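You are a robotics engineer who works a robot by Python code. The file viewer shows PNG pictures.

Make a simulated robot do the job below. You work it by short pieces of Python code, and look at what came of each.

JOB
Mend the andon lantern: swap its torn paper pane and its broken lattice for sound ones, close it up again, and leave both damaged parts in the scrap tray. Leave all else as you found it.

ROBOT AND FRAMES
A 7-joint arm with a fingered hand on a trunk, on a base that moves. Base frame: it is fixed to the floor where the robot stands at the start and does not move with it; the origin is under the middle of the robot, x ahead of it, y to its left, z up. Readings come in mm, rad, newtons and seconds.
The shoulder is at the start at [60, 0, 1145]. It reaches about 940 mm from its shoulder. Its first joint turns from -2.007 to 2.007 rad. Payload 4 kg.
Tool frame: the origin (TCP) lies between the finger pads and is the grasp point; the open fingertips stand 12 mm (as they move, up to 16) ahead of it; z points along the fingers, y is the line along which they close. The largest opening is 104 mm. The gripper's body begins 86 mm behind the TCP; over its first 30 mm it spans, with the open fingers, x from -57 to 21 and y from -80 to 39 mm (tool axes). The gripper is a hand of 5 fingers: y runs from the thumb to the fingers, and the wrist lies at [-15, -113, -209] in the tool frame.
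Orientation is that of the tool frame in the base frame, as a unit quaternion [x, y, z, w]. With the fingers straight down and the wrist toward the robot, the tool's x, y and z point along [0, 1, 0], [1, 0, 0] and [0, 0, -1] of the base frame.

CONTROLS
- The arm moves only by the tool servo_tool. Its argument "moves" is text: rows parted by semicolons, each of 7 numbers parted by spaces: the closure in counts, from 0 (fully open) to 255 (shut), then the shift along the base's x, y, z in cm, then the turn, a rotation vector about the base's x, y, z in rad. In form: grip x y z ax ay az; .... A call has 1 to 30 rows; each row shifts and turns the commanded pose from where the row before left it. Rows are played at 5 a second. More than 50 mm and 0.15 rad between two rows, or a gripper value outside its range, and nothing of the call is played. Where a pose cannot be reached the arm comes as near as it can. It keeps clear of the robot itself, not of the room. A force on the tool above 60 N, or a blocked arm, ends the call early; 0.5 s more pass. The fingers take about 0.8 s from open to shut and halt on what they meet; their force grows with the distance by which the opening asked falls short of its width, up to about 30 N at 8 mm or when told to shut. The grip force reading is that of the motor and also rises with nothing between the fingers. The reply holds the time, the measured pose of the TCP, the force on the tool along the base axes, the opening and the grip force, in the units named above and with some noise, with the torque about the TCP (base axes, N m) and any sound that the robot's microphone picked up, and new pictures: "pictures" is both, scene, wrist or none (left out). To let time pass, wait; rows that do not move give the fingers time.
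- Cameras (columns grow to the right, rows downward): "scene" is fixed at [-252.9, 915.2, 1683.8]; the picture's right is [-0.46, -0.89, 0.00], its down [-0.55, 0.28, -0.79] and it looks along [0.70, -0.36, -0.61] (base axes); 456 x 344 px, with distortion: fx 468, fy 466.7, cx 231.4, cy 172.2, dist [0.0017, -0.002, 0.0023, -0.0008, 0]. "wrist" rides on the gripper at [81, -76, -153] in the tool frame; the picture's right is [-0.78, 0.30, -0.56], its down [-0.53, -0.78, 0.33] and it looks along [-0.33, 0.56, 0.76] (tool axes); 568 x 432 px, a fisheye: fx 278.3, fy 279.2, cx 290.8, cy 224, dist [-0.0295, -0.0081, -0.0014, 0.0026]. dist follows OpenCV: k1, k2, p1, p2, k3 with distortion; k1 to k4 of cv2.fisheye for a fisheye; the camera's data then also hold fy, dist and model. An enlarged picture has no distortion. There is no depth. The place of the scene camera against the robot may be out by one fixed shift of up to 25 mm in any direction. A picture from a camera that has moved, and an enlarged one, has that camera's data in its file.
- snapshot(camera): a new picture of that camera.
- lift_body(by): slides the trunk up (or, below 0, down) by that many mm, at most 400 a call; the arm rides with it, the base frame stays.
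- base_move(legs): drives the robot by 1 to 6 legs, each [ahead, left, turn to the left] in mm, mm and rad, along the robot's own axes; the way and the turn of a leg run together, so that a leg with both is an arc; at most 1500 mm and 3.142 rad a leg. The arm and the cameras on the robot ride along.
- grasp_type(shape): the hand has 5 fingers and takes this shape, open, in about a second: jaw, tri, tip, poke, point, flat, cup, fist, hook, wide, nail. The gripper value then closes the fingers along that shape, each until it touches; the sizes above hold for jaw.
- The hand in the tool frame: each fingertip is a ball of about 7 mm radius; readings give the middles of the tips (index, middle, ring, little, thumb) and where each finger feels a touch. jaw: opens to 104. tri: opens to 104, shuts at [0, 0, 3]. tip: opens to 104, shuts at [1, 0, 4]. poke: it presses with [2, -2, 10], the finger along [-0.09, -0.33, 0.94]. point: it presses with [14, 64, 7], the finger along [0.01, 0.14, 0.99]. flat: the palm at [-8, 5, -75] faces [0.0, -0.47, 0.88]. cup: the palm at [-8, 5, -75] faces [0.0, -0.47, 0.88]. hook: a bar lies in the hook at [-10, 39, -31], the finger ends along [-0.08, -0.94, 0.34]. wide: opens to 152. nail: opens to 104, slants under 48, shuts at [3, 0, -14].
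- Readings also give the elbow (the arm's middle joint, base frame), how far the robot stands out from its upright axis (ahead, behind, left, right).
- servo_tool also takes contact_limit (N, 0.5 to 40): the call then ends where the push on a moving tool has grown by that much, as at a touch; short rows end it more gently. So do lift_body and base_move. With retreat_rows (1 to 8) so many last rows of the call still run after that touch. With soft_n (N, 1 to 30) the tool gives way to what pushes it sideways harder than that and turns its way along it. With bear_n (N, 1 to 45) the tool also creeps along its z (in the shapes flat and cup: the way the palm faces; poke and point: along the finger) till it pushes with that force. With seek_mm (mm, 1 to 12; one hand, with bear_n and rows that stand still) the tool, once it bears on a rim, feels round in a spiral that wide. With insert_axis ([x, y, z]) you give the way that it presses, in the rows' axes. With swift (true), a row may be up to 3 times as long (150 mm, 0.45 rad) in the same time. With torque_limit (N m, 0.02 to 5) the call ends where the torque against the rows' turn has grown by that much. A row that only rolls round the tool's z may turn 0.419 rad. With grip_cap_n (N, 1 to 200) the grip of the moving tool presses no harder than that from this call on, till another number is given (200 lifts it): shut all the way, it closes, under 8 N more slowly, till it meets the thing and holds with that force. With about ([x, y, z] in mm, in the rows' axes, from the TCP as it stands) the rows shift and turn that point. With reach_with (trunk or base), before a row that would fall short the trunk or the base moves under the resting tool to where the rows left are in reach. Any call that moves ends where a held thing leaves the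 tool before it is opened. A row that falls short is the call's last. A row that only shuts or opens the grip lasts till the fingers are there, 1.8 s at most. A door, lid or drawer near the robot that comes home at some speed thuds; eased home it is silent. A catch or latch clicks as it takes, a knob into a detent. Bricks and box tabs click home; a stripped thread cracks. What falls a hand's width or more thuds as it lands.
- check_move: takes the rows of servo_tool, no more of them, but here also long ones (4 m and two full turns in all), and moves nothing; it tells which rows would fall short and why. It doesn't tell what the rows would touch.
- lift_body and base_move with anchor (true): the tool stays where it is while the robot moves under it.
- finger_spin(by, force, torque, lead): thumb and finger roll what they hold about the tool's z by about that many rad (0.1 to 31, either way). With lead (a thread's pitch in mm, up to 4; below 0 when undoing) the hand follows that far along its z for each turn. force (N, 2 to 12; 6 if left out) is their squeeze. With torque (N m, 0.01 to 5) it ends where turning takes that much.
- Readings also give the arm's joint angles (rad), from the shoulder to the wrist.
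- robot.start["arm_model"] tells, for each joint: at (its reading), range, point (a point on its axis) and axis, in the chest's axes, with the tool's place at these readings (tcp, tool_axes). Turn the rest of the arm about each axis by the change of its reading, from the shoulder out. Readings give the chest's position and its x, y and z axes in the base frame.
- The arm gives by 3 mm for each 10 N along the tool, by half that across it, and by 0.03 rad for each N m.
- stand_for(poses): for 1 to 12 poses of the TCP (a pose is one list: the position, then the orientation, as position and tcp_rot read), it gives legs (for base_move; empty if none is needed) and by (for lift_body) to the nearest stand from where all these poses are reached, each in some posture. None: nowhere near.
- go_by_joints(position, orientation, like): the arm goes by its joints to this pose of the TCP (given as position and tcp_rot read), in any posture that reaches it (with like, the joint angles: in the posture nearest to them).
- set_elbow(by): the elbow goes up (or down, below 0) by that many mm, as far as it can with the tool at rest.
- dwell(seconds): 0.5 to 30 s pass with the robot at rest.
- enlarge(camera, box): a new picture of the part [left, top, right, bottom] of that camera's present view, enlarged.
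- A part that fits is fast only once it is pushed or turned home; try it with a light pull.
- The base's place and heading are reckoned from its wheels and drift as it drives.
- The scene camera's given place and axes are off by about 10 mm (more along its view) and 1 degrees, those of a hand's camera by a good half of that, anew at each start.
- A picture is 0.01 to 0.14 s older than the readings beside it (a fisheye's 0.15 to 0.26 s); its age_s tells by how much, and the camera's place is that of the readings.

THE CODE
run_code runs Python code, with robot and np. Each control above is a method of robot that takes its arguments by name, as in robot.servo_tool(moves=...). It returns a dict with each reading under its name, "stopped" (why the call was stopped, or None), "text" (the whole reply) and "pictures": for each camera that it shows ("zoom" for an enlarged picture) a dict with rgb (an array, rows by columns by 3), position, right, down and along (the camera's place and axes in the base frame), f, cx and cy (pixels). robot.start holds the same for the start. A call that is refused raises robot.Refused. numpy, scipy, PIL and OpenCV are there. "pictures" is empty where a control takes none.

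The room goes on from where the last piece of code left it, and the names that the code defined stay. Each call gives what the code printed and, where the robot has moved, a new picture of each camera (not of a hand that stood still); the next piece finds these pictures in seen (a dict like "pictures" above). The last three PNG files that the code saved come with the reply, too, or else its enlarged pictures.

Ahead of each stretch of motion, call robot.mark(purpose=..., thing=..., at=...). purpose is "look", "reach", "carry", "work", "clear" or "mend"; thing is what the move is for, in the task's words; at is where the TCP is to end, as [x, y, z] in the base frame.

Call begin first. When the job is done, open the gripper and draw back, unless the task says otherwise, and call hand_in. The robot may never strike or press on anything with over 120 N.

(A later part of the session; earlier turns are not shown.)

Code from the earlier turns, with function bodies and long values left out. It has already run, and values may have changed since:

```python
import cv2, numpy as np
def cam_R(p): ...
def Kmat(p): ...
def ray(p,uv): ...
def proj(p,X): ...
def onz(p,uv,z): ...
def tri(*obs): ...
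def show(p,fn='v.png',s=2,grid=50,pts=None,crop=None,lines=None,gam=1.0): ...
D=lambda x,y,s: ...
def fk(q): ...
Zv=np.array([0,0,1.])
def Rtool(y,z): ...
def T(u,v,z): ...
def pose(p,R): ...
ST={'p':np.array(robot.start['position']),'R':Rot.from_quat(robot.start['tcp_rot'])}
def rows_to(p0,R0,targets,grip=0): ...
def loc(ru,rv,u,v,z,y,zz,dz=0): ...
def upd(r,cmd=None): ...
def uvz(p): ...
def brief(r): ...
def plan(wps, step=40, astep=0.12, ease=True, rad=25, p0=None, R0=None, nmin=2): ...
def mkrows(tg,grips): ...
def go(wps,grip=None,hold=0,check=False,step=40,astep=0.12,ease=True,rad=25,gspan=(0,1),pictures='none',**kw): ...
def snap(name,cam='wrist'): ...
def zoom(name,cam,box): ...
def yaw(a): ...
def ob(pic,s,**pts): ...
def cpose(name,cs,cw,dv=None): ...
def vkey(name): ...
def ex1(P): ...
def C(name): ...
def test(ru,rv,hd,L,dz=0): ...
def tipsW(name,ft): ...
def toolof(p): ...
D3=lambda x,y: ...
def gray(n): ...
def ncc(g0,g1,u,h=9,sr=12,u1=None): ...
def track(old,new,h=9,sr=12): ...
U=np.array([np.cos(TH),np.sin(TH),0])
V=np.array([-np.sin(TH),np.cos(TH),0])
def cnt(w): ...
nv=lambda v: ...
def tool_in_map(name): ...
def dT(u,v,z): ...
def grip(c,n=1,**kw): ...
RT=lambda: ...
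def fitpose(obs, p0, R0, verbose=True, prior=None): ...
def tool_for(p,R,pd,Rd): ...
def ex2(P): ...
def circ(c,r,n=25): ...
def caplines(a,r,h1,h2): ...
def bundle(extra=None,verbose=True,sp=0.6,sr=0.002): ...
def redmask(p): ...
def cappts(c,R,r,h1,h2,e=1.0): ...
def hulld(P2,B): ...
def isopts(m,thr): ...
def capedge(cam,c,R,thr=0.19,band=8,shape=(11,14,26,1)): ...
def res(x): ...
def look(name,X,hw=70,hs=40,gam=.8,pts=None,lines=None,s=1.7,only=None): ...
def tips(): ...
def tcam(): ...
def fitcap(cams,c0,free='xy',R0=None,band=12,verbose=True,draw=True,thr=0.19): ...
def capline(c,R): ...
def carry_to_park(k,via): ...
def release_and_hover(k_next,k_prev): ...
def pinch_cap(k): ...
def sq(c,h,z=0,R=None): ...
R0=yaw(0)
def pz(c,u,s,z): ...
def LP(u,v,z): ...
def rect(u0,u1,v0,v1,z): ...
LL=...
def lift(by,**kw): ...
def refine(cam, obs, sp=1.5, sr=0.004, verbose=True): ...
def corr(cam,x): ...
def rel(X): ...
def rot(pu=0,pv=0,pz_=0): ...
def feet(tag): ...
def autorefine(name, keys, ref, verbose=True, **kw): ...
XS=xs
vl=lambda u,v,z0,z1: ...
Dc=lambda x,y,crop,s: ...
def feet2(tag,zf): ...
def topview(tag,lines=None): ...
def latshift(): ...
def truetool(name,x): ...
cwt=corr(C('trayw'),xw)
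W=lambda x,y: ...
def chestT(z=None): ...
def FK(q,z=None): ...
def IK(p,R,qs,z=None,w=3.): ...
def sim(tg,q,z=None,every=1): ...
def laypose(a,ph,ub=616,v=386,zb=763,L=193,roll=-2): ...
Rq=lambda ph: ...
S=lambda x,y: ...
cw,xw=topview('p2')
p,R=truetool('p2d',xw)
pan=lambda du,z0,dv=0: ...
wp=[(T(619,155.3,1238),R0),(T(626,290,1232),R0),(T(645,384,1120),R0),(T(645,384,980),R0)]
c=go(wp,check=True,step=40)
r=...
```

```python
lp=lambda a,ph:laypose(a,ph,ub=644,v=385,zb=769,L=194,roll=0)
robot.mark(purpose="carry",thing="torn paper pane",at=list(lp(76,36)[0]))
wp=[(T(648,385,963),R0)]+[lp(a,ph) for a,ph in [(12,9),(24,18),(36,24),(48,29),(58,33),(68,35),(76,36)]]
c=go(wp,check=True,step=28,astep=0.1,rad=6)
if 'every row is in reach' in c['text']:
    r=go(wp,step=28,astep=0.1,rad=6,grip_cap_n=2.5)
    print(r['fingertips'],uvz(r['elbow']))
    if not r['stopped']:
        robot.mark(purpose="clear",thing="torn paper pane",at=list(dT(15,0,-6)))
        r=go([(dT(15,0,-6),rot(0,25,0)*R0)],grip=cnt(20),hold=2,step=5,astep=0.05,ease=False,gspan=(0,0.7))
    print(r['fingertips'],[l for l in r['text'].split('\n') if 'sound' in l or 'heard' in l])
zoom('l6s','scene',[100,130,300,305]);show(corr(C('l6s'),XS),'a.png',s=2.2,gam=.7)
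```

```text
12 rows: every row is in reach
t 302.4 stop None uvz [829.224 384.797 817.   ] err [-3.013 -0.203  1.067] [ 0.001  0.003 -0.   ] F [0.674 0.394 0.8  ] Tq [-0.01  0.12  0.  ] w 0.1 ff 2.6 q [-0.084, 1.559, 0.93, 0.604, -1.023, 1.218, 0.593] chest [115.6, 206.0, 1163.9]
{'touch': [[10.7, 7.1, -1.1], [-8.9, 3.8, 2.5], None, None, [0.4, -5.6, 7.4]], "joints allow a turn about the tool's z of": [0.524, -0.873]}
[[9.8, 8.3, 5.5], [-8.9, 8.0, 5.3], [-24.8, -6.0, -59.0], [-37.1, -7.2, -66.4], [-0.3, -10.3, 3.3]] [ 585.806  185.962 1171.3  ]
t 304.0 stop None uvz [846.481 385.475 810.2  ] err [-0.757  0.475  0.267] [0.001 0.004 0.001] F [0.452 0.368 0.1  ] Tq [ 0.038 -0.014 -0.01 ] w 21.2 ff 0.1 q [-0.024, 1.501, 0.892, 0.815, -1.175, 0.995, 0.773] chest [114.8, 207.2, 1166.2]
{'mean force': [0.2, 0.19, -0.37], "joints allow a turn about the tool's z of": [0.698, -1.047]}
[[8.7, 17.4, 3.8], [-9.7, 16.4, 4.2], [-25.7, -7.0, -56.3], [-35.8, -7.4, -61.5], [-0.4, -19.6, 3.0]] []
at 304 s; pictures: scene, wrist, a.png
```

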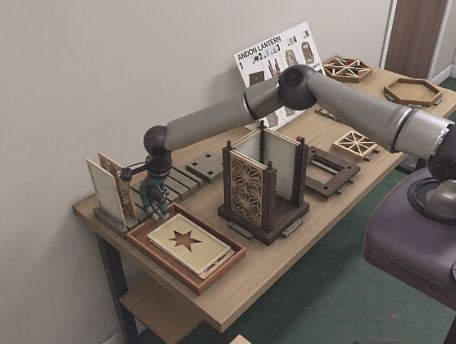

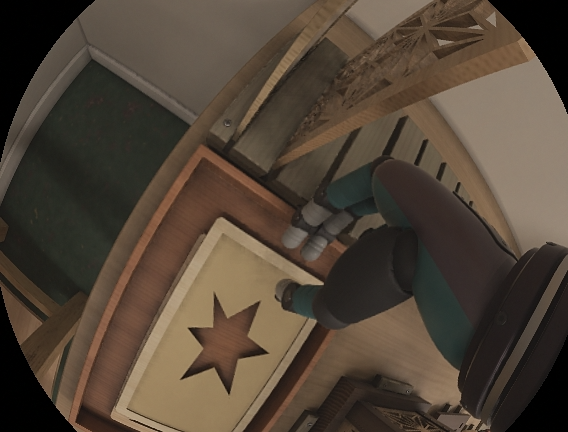

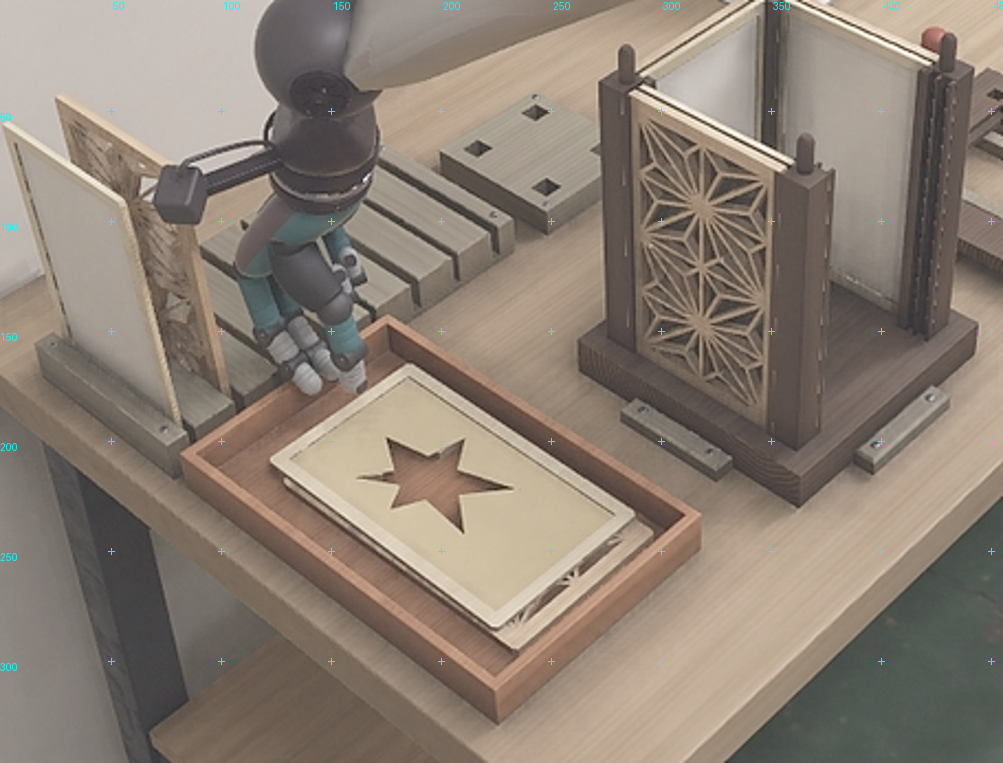

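```python
robot.mark(purpose="mend",thing="scrap tray",at=list(T(582.5,391,785.5)))
wp=[(T(835,386,828),rot(0,22,0)*R0),(T(618.5,391,826),R0),(T(618,391,785.5),R0)]
c=go(wp,check=True,step=42,rad=20)
if 'every row is in reach' in c['text']:
    r=go(wp,step=42,rad=20,hold=1)
    print(r['fingertips'],uvz(r['elbow']))
zoom('t1w','wrist',[180,180,380,380]);show(C('t1w'),'b.png',s=1.6,gam=.7,lines=[[T(613,307,787),T(613.6,472,787),T(619.6,472,787),T(619,307,787)]])
zoom('t1s','scene',[160,215,260,300]);show(corr(C('t1s'),XS),'a.png',s=2,gam=.7)
```

```text
9 rows: every row is in reach
t 306.4 stop None uvz [615.789 392.03  784.2  ] err [-2.211  1.03  -1.3  ] [ 0.004 -0.005  0.003] F [0.332 0.624 1.5  ] Tq [ 0.038 -0.014 -0.02 ] w 21.3 ff 0.1 q [-0.141, 1.197, 0.599, 1.977, -2.295, 0.955, 2.487] chest [114.6, 206.1, 1164.9]
{'touch': [[5.5, 18.8, 12.1], None, None, None, None], "joints allow a turn about the tool's z of": [2.967, -6.283]}
[[8.7, 17.4, 3.8], [-9.7, 16.4, 4.2], [-25.7, -7.0, -56.3], [-35.8, -7.4, -61.5], [-0.4, -19.6, 3.0]] [ 558.024  200.887 1290.3  ]
at 306 s; pictures: scene, wrist, b.png, a.png
```

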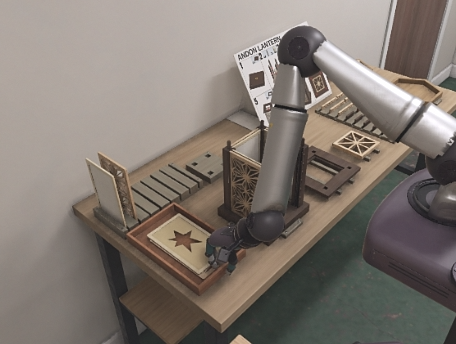

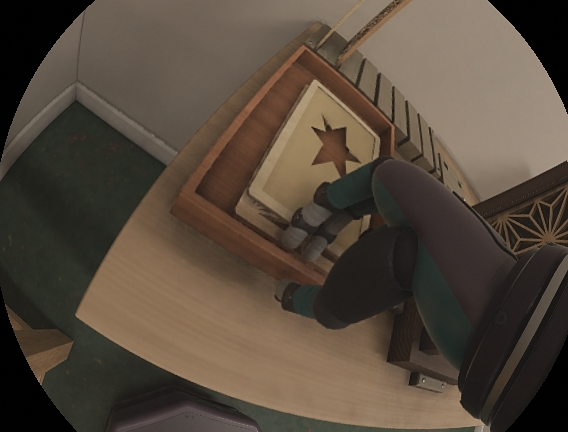

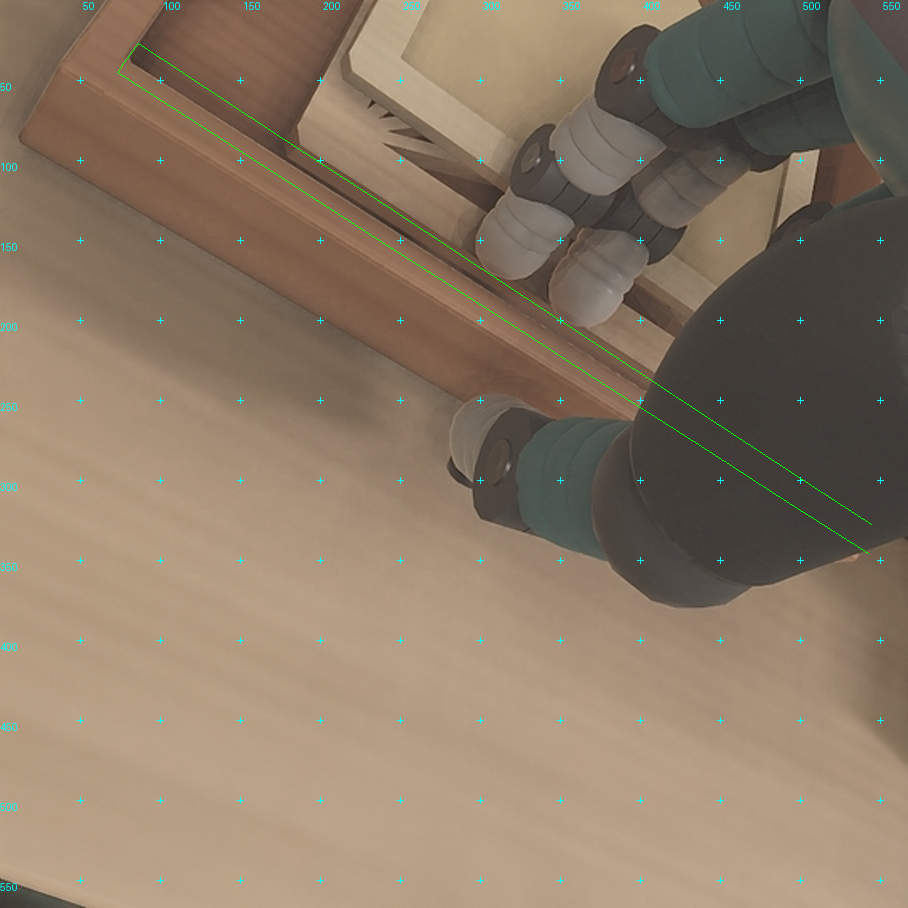

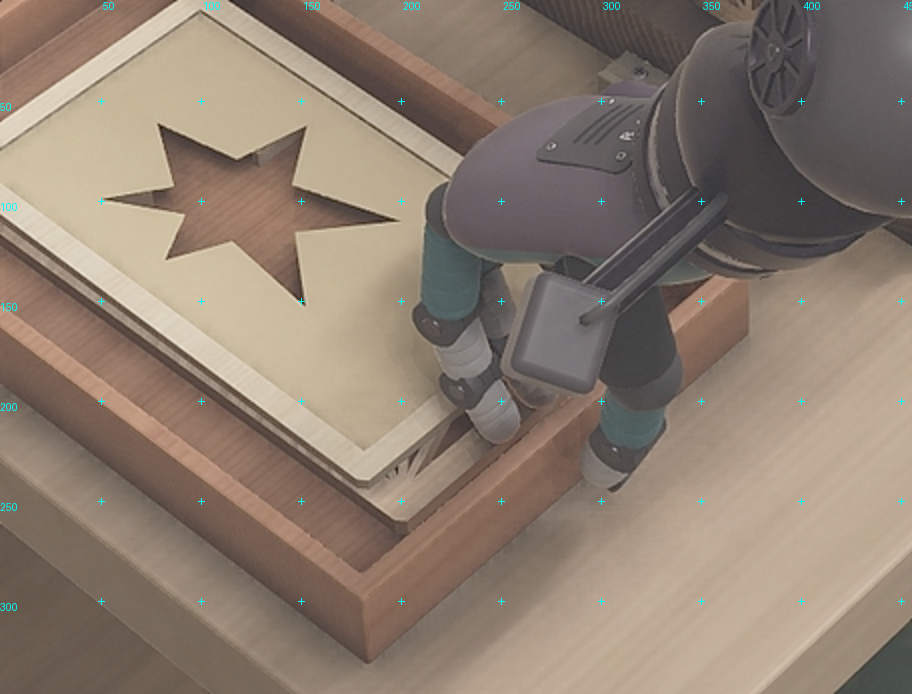

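```python
r=go([(T(612,391,787),R0),(T(581.5,391,787),R0)],step=9,rad=3,hold=1)
print(r['fingertips'])
zoom('t2s','scene',[120,195,265,305]);cs=corr(C('t2s'),XS)
TR=[T(853.2,309,787),T(853.5,478.7,787),T(584.6,477.7,787),T(584.6,310,787),T(853.2,309,787)]
show(cs,'a.png',s=2.2,gam=.7,lines=[TR])
```

```text
t 308.2 stop None uvz [580.754 391.288 786.8  ] err [-0.746  0.288 -0.2  ] [ 0.004 -0.005  0.003] F [ 1.197 -0.22   0.   ] Tq [ 0.013  0.006 -0.03 ] w 21.2 ff 0.0 q [-0.166, 1.203, 0.618, 2.063, -2.309, 1.037, 2.562] chest [114.6, 206.2, 1164.9]
{'touch': [[9.3, 11.0, 3.9], [-7.8, 11.4, 4.5], None, None, None], "joints allow a turn about the tool's z of": [1.222, -6.283]}
[[8.7, 17.4, 3.8], [-8.0, 16.0, 4.6], [-25.7, -7.0, -56.3], [-35.8, -7.4, -61.5], [0.0, -18.3, 2.9]]
at 308 s; pictures: scene, wrist, a.png
```

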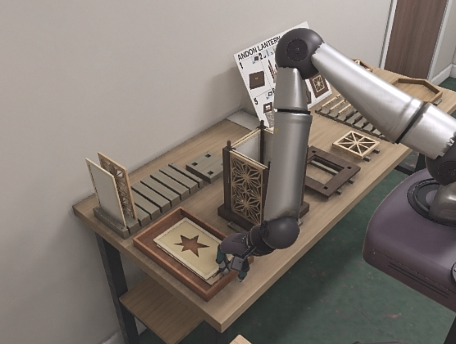

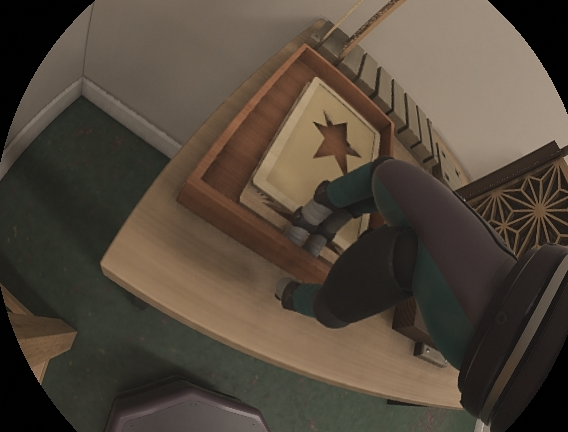

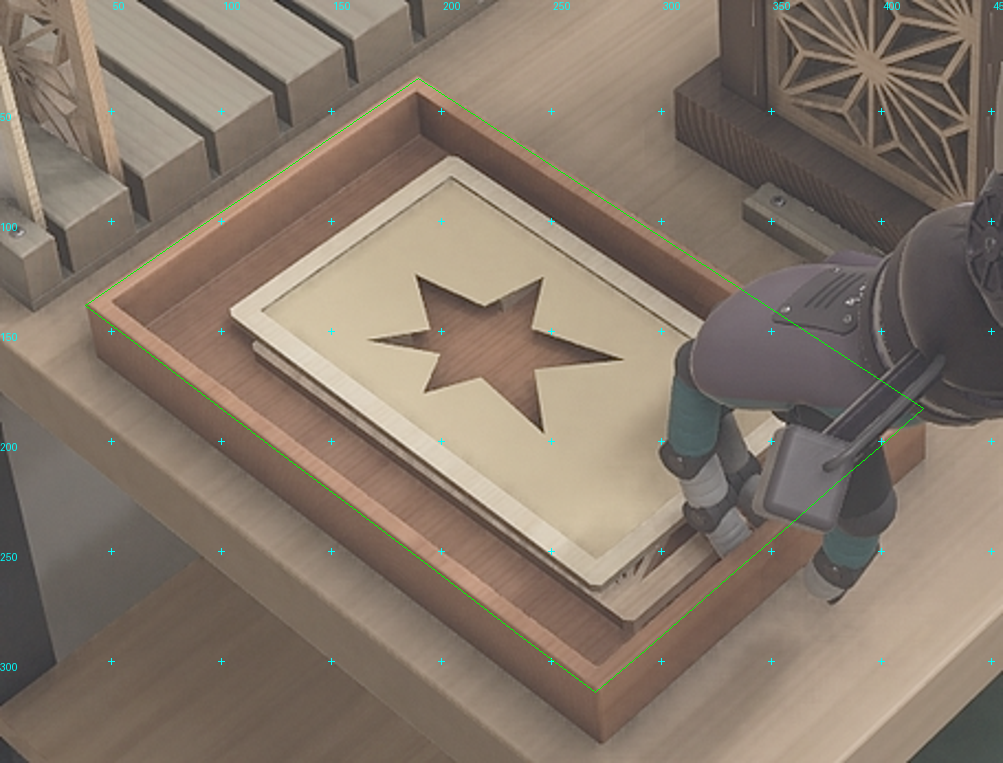

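```python
zoom('rk1','scene',[70,145,150,205]);cs=corr(C('rk1'),XS);show(cs,'a.png',s=2.5,gam=.9)
show(cwt,'b.png',s=7,crop=(300,195,420,360),gam=.8,grid=20)
zoom('rk2','scene',[80,185,160,245]);cs2=corr(C('rk2'),XS);show(cs2,'c.png',s=2.5,gam=.8)
```

```text
at 308 s; pictures: a.png, b.png, c.png
```

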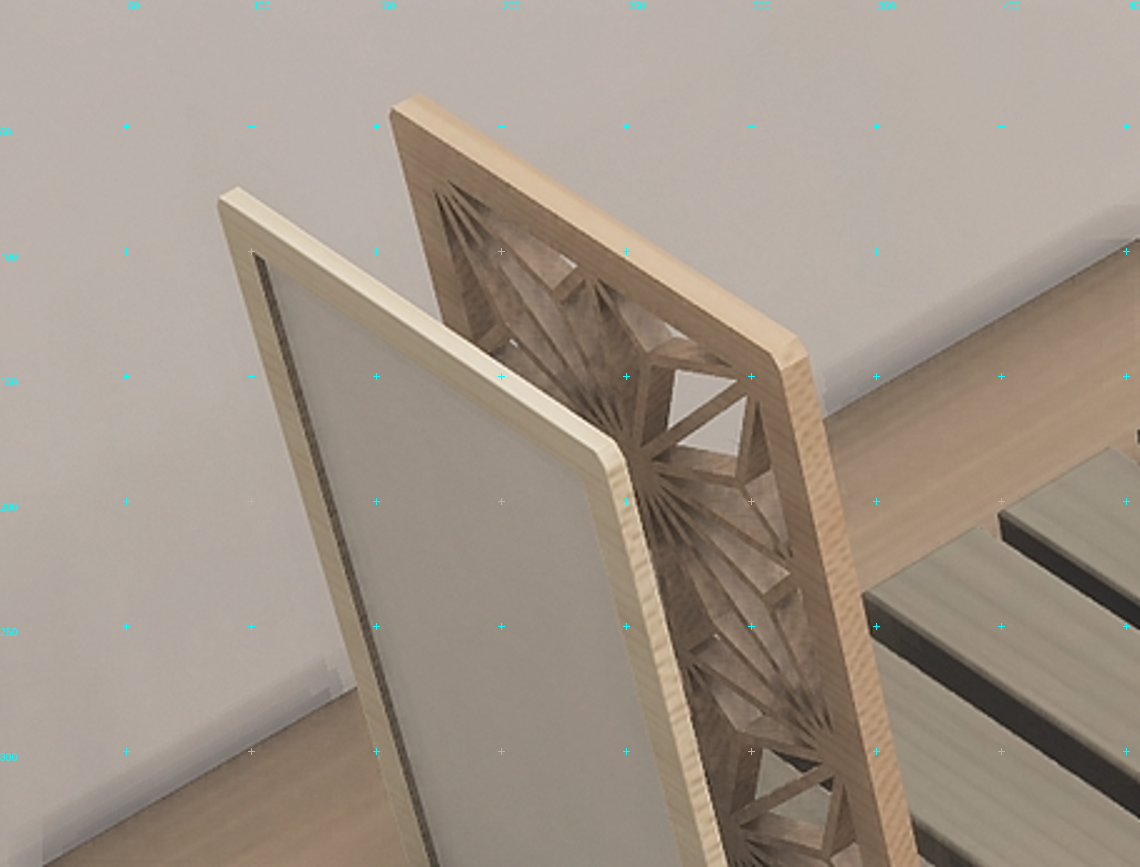

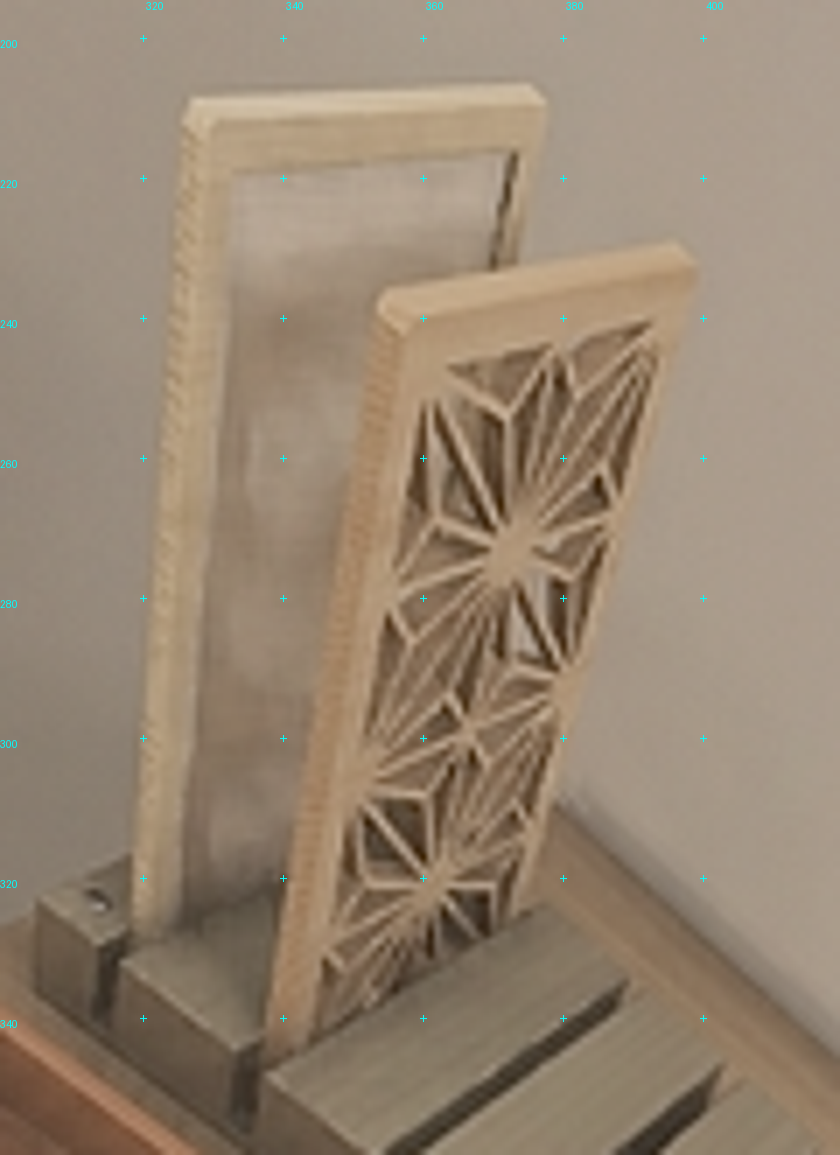

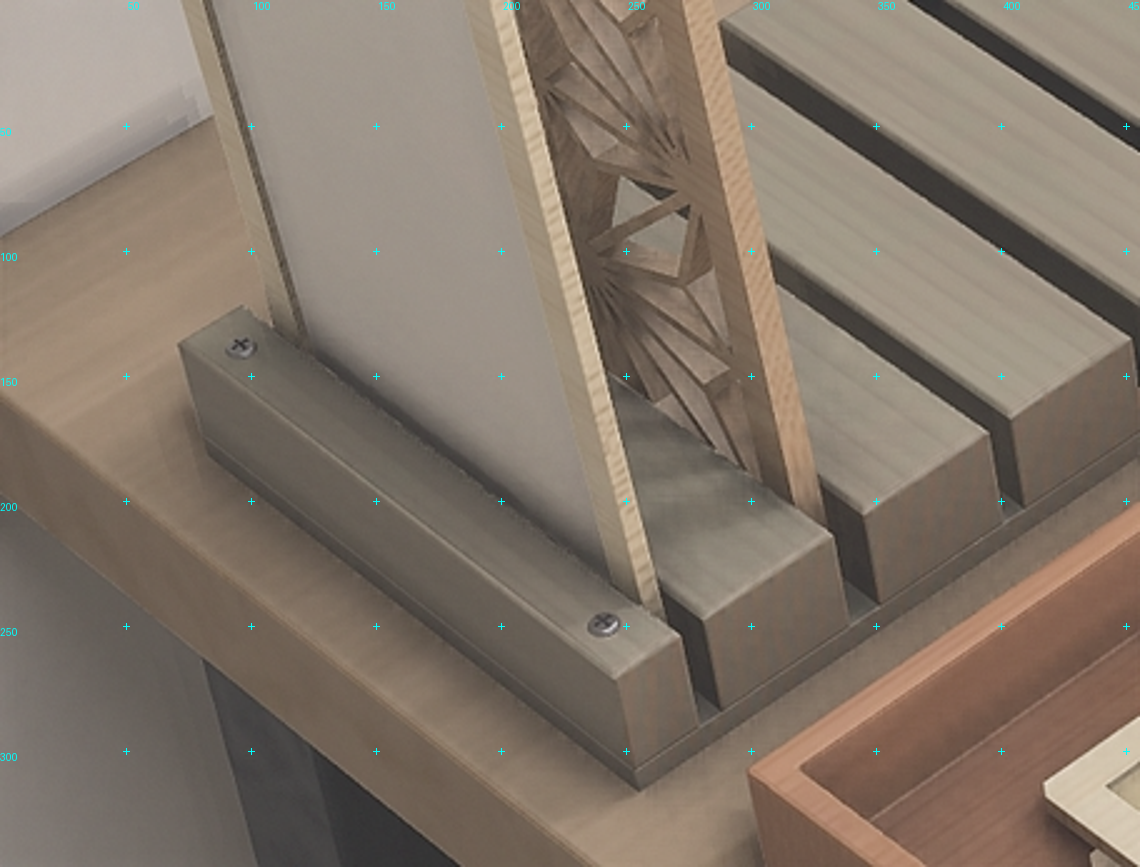

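```python
S=lambda x,y:D(x,y,2.5); W=lambda x,y:(300+x/7-.5,195+y/7-.5)
SP={}
for nm,s_,w_ in [('pane far',(230,193),(530,91)),('pane near',(606,443),(203,107)),('lat far',(405,101),(682,250)),('lat near',(782,342),(398,298))]:
    X,e=tri((cs,S(*s_)),(cwt,W(*w_)));SP[nm]=X;print(nm,uvz(X),e,uvz(onz(cs,S(*s_),964.3)))
for nm,q in [('screw n',(603,623)),('screw f',(240,346)),('slot1 L',(680,636)),('slot1 R',(704,618)),('slot2 L',(833,535)),('slot2 R',(863,514))]:
    print(nm,uvz(onz(cs2,S(*q),790)),uvz(onz(cs2,S(*q),794)))
print(uvz(onz(cs2,S(640,790),759.3)),uvz(onz(cs2,S(617,678),790)),uvz(onz(cs2,S(617,678),794)))
cw4=C('l4w')
for nm,a,b in [('screw n',(603,623),(346,641)),('screw f',(240,346),(652,227))]:
    X,e=tri((cs2,S(*a)),(cw4,D(*b,1.8)));SP[nm]=X;print(nm,uvz(X),e)
```

```text
pane far [1013.469  469.053  963.521] [1.2, 1.2] [1014.271  468.598  964.3  ]
pane near [902.214 468.284 963.99 ] [0.6, 0.6] [902.799 468.016 964.3  ]
lat far [1013.948  431.226  963.843] [0.8, 0.8] [1014.621  430.822  964.3  ]
lat near [902.05  431.039 964.499] [0.6, 0.6] [903.152 430.43  964.3  ]
screw n [901.904 473.141 790.   ] [898.112 475.235 794.   ]
screw f [1017.984  472.982  790.   ] [1013.659  475.077  794.   ]
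slot1 L [888.325 465.737 790.   ] [884.595 467.865 794.   ]
slot1 R [888.777 459.806 790.   ] [885.045 461.962 794.   ]
slot2 L [888.283 429.698 790.   ] [884.554 431.991 794.   ]
slot2 R [888.534 422.28  790.   ] [884.803 424.608 794.   ]
[889.679 479.836 759.3  ] [888.255 480.298 790.   ] [884.525 482.36  794.   ]
screw n [900.052 473.967 791.722] [0.2, 0.2]
screw f [1016.92   473.449  790.675] [0.2, 0.2]
at 308 s; pictures: none, as the robot has not moved
```

```python
AL=18.
RS=Rtool(V,U*np.sin(np.radians(AL))-Zv*np.cos(np.radians(AL)))
GS=T(937,470.0,961.8)
robot.mark(purpose="reach",thing="sound paper pane",at=list(GS))
wp=[(T(586,391,830),R0),(T(740,420,990),rot(0,-8,0)*yaw(45)),(T(900,466,1020),RS),(T(935,470,990),RS)]
q=sim(plan(wp,step=45),np.array(ST['r']['joint angles']),None,every=2)
c=go(wp+[(GS,RS)],check=True,step=45,astep=0.14,rad=30)
if 'every row is in reach' in c['text']:
    r=go(wp,grip=cnt(18),step=45,astep=0.14,rad=30,hold=2)
    print(r['fingertips'],uvz(r['elbow']))
    Lp=[[SP['pane far'],SP['pane near']],[SP['lat far'],SP['lat near']]]
    zoom('s1w','wrist',[170,130,390,350]);show(C('s1w'),'b.png',s=1.8,gam=.7,lines=Lp,pts=[SP['screw n'],SP['screw f']])
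    zoom('s1s','scene',[70,130,150,190]);show(corr(C('s1s'),XS),'a.png',s=2.2,gam=.8,lines=Lp,pts=tips())
```

```text
[583. 391. 802.] e 0.0 dq 0.04 [-0.16  1.16  0.64  2.07 -2.26  1.02  2.53] wr [ 470.  376. 1011.] el [ 555.  205. 1304.]
[609. 395. 854.] e 0.0 dq 0.12 [-0.1   0.99  0.67  2.09 -2.22  0.89  2.36] wr [ 494.  369. 1061.] el [ 530.  182. 1355.]
[653. 404. 900.] e 0.0 dq 0.13 [-0.03  0.86  0.65  2.04 -2.24  0.64  2.11] wr [ 539.  354. 1103.] el [ 503.  162. 1393.]
[697. 412. 946.] e 0.0 dq 0.16 [-0.02  0.74  0.58  1.93 -2.21  0.34  1.87] wr [ 589.  341. 1146.] el [ 475.  158. 1422.]
[742. 421. 988.] e 0.0 dq 0.18 [-0.14  0.67  0.34  1.77 -2.23 -0.02  1.75] wr [ 644.  329. 1186.] el [ 452.  184. 1440.]
[787. 433. 999.] e 0.0 dq 0.11 [-0.2   0.74  0.23  1.56 -2.37 -0.25  1.7 ] wr [ 701.  332. 1197.] el [ 469.  200. 1423.]
[ 832.  447. 1007.] e 0.0 dq 0.13 [-0.22  0.85  0.2   1.31 -2.49 -0.47  1.62] wr [ 760.  338. 1207.] el [ 495.  210. 1396.]
[ 878.  460. 1016.] e 0.0 dq 0.17 [-0.23  1.    0.18  0.99 -2.59 -0.72  1.54] wr [ 820.  347. 1218.] el [ 524.  221. 1355.]
[ 924.  469. 1000.] e 0.0 dq 0.17 [-0.26  1.21  0.16  0.61 -2.64 -0.92  1.52] wr [ 873.  355. 1203.] el [ 555.  237. 1287.]
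[935. 470. 990.] e 0.0 dq 0.11 [-0.27  1.28  0.15  0.49 -2.65 -0.95  1.54] wr [ 885.  357. 1194.] el [ 561.  242. 1264.]
16 rows: every row is in reach
t 312.7 stop None uvz [934.365 469.838 988.4  ] err [-0.635 -0.162 -1.6  ] [0.001 0.004 0.004] F [-0.196 -0.248  0.5  ] Tq [ 0.026  0.012 -0.01 ] w 18.5 ff 0.1 q [-0.311, 1.265, -0.052, 0.52, -2.428, -0.977, 1.477] chest [114.9, 205.1, 1163.7]
{'mean force': [0.06, 0.4, 0.21], "joints allow a turn about the tool's z of": [1.396, -0.175]}
[[8.2, 15.2, 4.1], [-8.9, 17.2, 3.9], [-25.5, -6.5, -55.0], [-36.1, -8.3, -61.5], [0.0, -17.2, 3.0]] [ 554.902  257.302 1268.5  ]
at 313 s; pictures: scene, wrist, b.png, a.png
```

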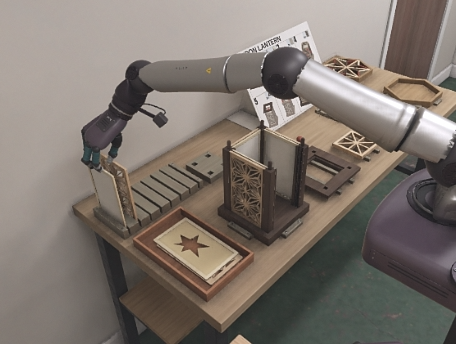

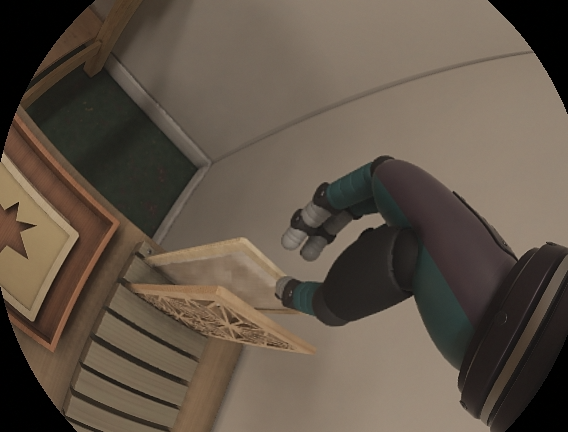

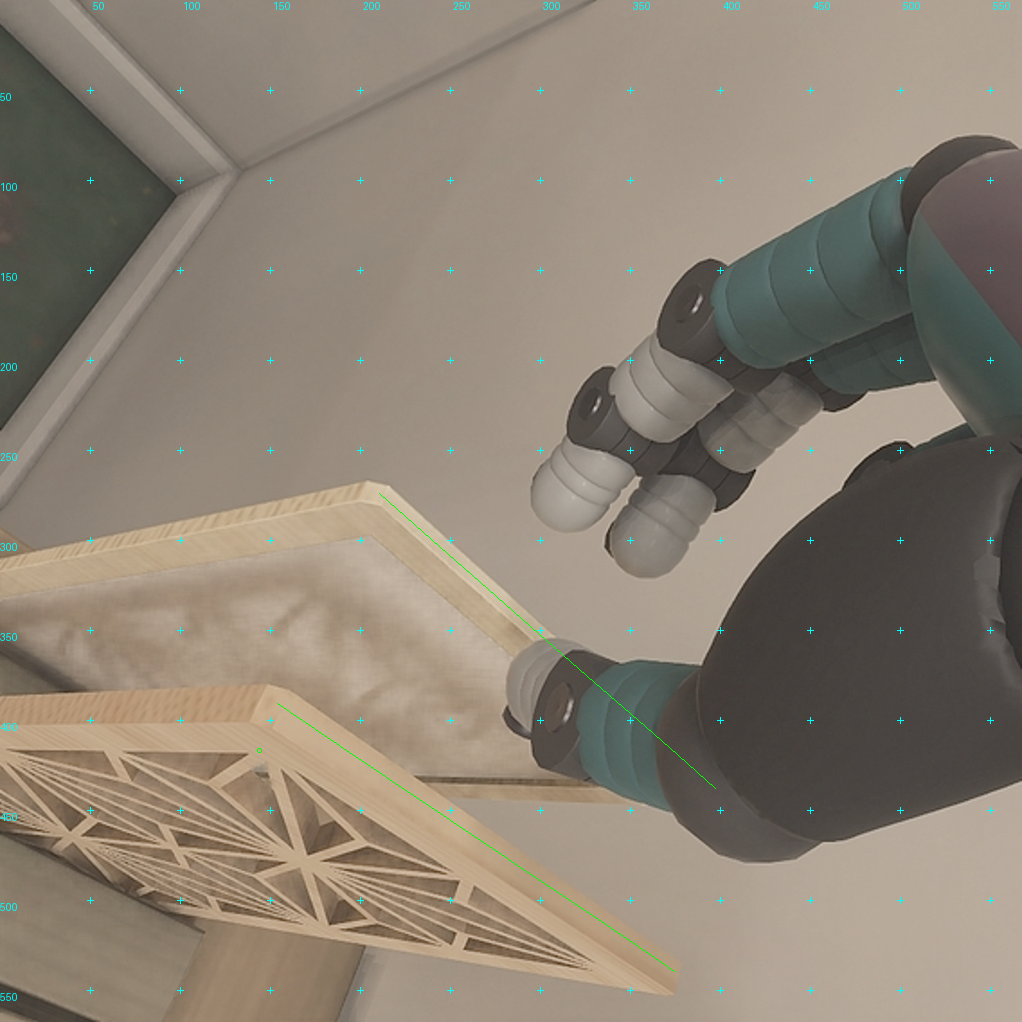

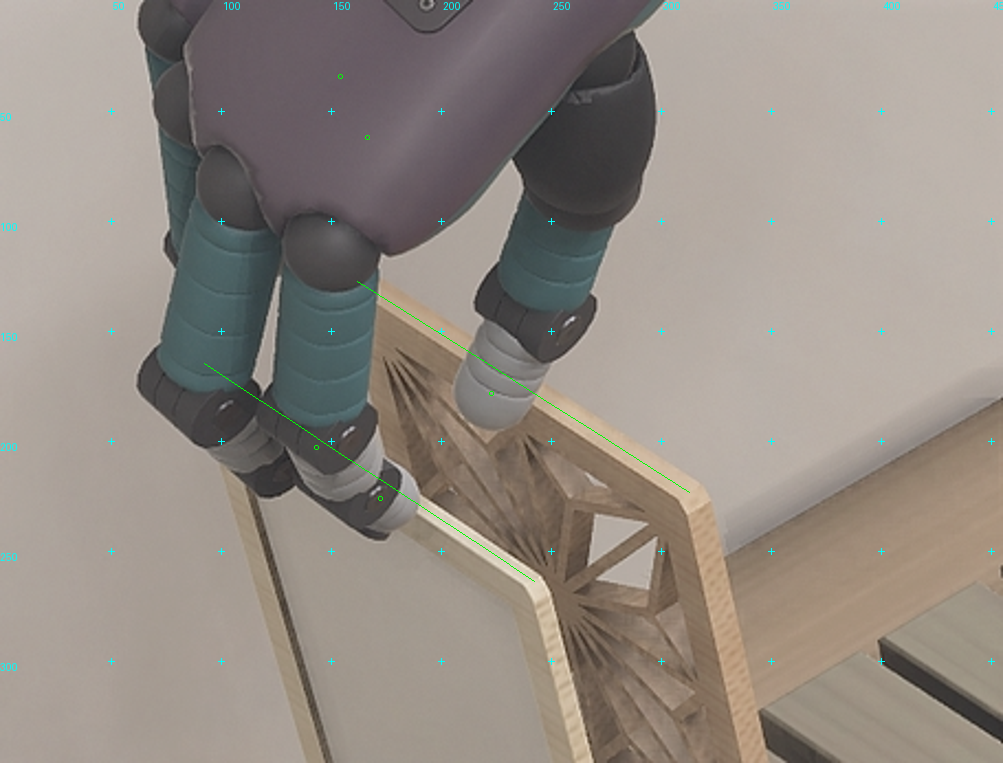

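```python
c1=C('s1w');W=lambda x,y:D(x,y,1.8)
def onv(p,uv,v):
    d=ray(p,uv);o=np.array(p['position']);return o+d*((v-o@V)/(d@V))
def onu(p,uv,u):
    d=ray(p,uv);o=np.array(p['position']);return o+d*((u-o@U)/(d@U))
S=lambda x,y:D(x,y,2.5)
for nm,s_,w_ in [('pane near',(606,443),(383,492)),('lat far',(405,101),(675,970)),('lat near',(782,342),(273,699))]:
    X,e=tri((cs,S(*s_)),(c1,W(*w_)));print(nm,uvz(X),e)
print('rail scene',uvz(onv(cs,S(221,199),470.5)),uvz(onv(cs,S(255,252),470.5)),uvz(onv(cs,S(586,486),470.5)))
print('rail wrist',uvz(onv(c1,W(378,501),466.5)),uvz(onv(c1,W(370,535),466.5)))
```

```text
pane near [902.203 468.375 964.851] [0.0, 0.0]
lat far [1013.5    431.319  964.615] [0.4, 0.4]
lat near [901.075 431.229 965.378] [0.6, 0.6]
rail scene [1014.385  470.5    963.954] [1006.584  470.5    955.914] [908.16  470.5   953.621]
rail wrist [902.091 466.5   964.921] [910.216 466.5   954.852]
at 313 s; pictures: none, as the robot has not moved
```

```python
r=go([(T(937,470.2,964.2),RS)],grip=cnt(13),step=9,hold=2)
print(r['fingertips'])
zoom('s2w','wrist',[170,130,390,350]);c2=C('s2w');show(c2,'b.png',s=1.8,gam=.7,lines=Lp)
zoom('s2s','scene',[70,140,150,200]);show(corr(C('s2s'),XS),'a.png',s=2.2,gam=.8,lines=Lp,pts=tips())
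print([uvz(t) for t in tips()])
```

```text
t 314.0 stop None uvz [937.356 469.289 964.   ] err [ 0.356 -0.911 -0.2  ] [0.001 0.004 0.004] F [ 0.617 -0.648  0.9  ] Tq [-0.006  0.013  0.   ] w 13.9 ff 0.1 q [-0.309, 1.312, -0.054, 0.501, -2.412, -0.956, 1.454] chest [115.0, 205.1, 1163.7]
{'mean force': [0.02, -0.4, -0.25], "joints allow a turn about the tool's z of": [1.222, -0.175]}
[[9.0, 15.3, 4.2], [-9.0, 14.2, 4.9], [-25.5, -6.5, -55.0], [-36.2, -8.4, -61.3], [-0.2, -15.2, 2.8]]
[array([930.23 , 484.393, 955.973]), array([947.565, 483.319, 960.883]), array([ 944.734,  462.555, 1022.932]), array([ 952.96 ,  460.661, 1032.235]), array([938.599, 453.901, 960.126])]
at 314 s; pictures: scene, wrist, b.png, a.png
```

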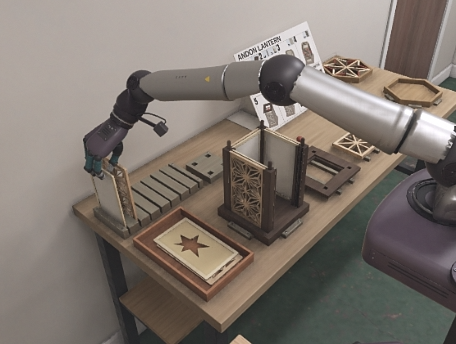

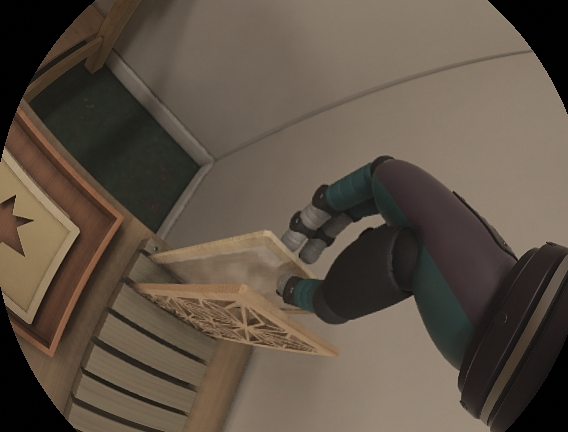

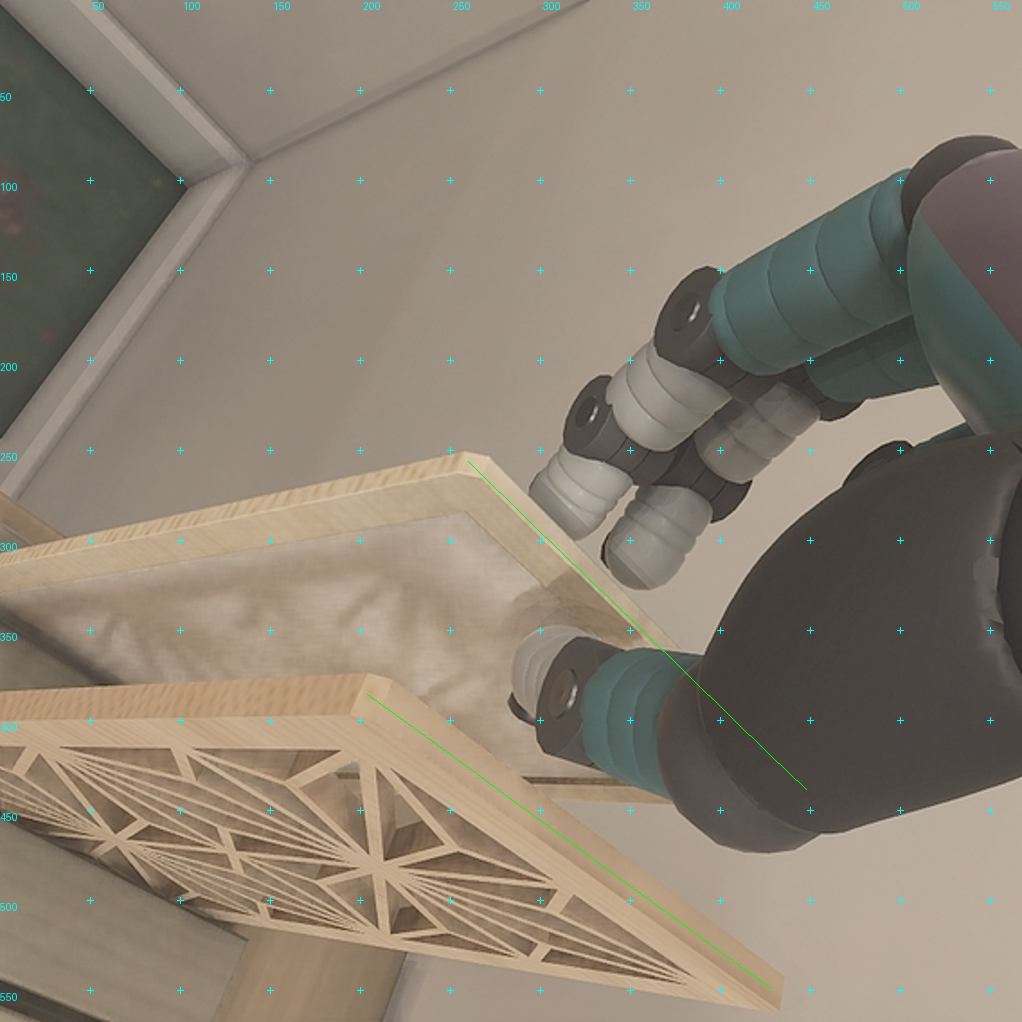

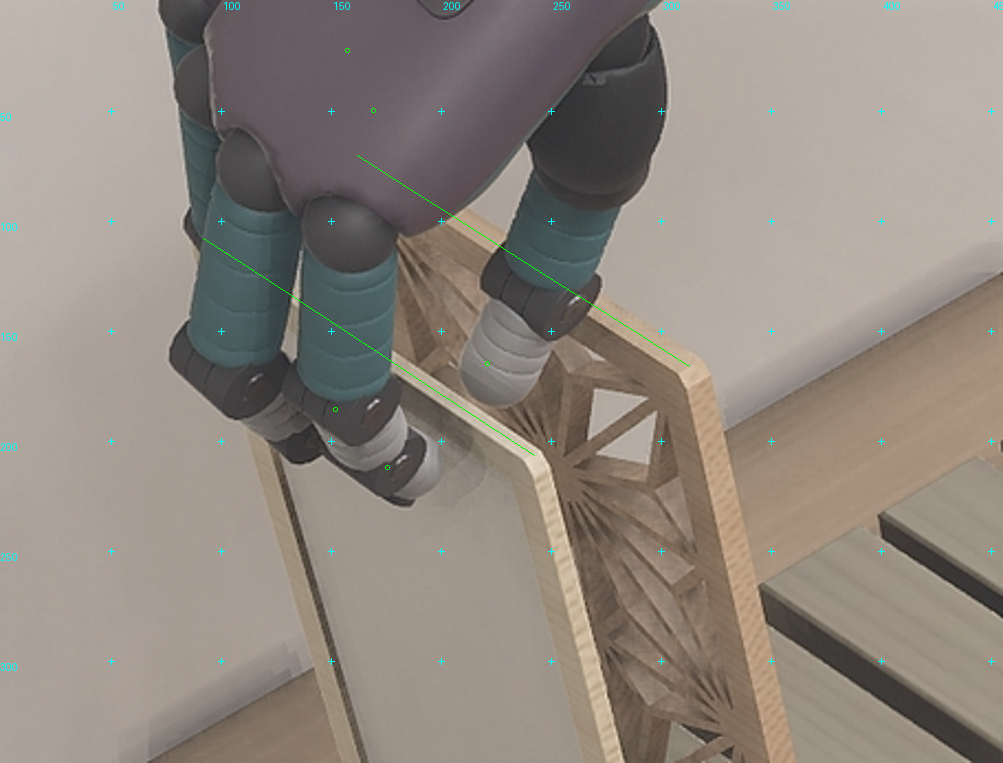

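```python
for nm,s_,w_ in [('pane near',(606,443),(480,464)),('lat far',(405,101),(780,988)),('lat near',(782,342),(380,686))]:
    X,e=tri((cs,S(*s_)),(c2,W(*w_)));print(nm,uvz(X),e)
c2r,x2=refine(c2,[(T(902.2,468.4,964.3),W(480,464)),(T(1014,431.1,964.3),W(780,988)),(T(901.8,431.1,964.5),W(380,686))],sr=0.002)
p,R=truetool('s2w',x2);print(uvz(p))
for t in [(8.5,6,3.8),(-8.3,6,4.1),(0,-9.2,3.2)]: print(uvz(p+R.apply(t)))
```

```text
pane near [902.844 468.326 964.983] [0.6, 0.6]
lat far [1013.268  431.559  965.59 ] [0.2, 0.2]
lat near [901.285 431.864 966.432] [0.4, 0.4]
refine [-1.569 -2.159  0.753] [-0.     0.003  0.004] [ 0.4 -1.4 -0.4 -0.6 -0.1  1.7]
[935.272 467.572 963.203]
[928.313 473.541 956.987]
[944.393 473.631 961.86 ]
[936.311 458.384 960.142]
at 314 s; pictures: none, as the robot has not moved
```

```python
r=grip(255,1,grip_cap_n=4)
robot.mark(purpose="carry",thing="sound paper pane",at=list(T(617.1,175,1216)))
if r.get('touch') and all(r['touch'][i] is not None for i in (0,1,4)):
    r=go([(T(937,470.6,1003),RS)],step=12,hold=1)
    print(r['fingertips'])
    zoom('s3s','scene',[70,130,170,240]);show(corr(C('s3s'),XS),'a.png',s=2.2,gam=.8)
```

```text
t 315.3 stop None uvz [937.228 469.229 964.2  ] err [ 0.228 -0.971  0.   ] [0.001 0.004 0.004] F [-0.18   0.384  0.9  ] Tq [-0.019  0.007  0.   ] w 0.0 ff 4.5 q [-0.309, 1.312, -0.054, 0.503, -2.412, -0.955, 1.454] chest [114.9, 205.1, 1163.7]
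{'mean force': [-0.07, 0.06, 0.21], 'touch': [[8.9, 0.5, 4.3], [-8.8, 1.1, 5.5], None, None, [-0.2, -4.1, 3.5]], "joints allow a turn about the tool's z of": [1.222, -0.175]}
[[9.0, 5.7, 3.6], [-8.4, 5.9, 5.0], [-24.8, -6.7, -58.7], [-35.7, -8.7, -65.1], [-0.4, -9.1, 2.5]]
t 317.0 stop None uvz [ 937.38   470.238 1003.3  ] err [ 0.38  -0.362  0.3  ] [0.001 0.004 0.004] F [-1.309  0.792 -0.2  ] Tq [-0.016 -0.015 -0.01 ] w 0.0 ff 3.8 q [-0.316, 1.262, -0.084, 0.487, -2.41, -1.012, 1.497] chest [115.0, 205.1, 1163.7]
{'touch': [[8.3, 0.4, 3.6], [-7.8, 0.0, 4.6], None, None, [-0.3, -3.6, 3.6]], "joints allow a turn about the tool's z of": [1.396, 0.0]}
[[8.3, 6.0, 5.5], [-7.7, 4.5, 4.3], [-25.1, -6.3, -62.4], [-36.7, -5.1, -68.5], [-0.1, -9.5, 3.5]]
at 317 s; pictures: scene, wrist, a.png
```

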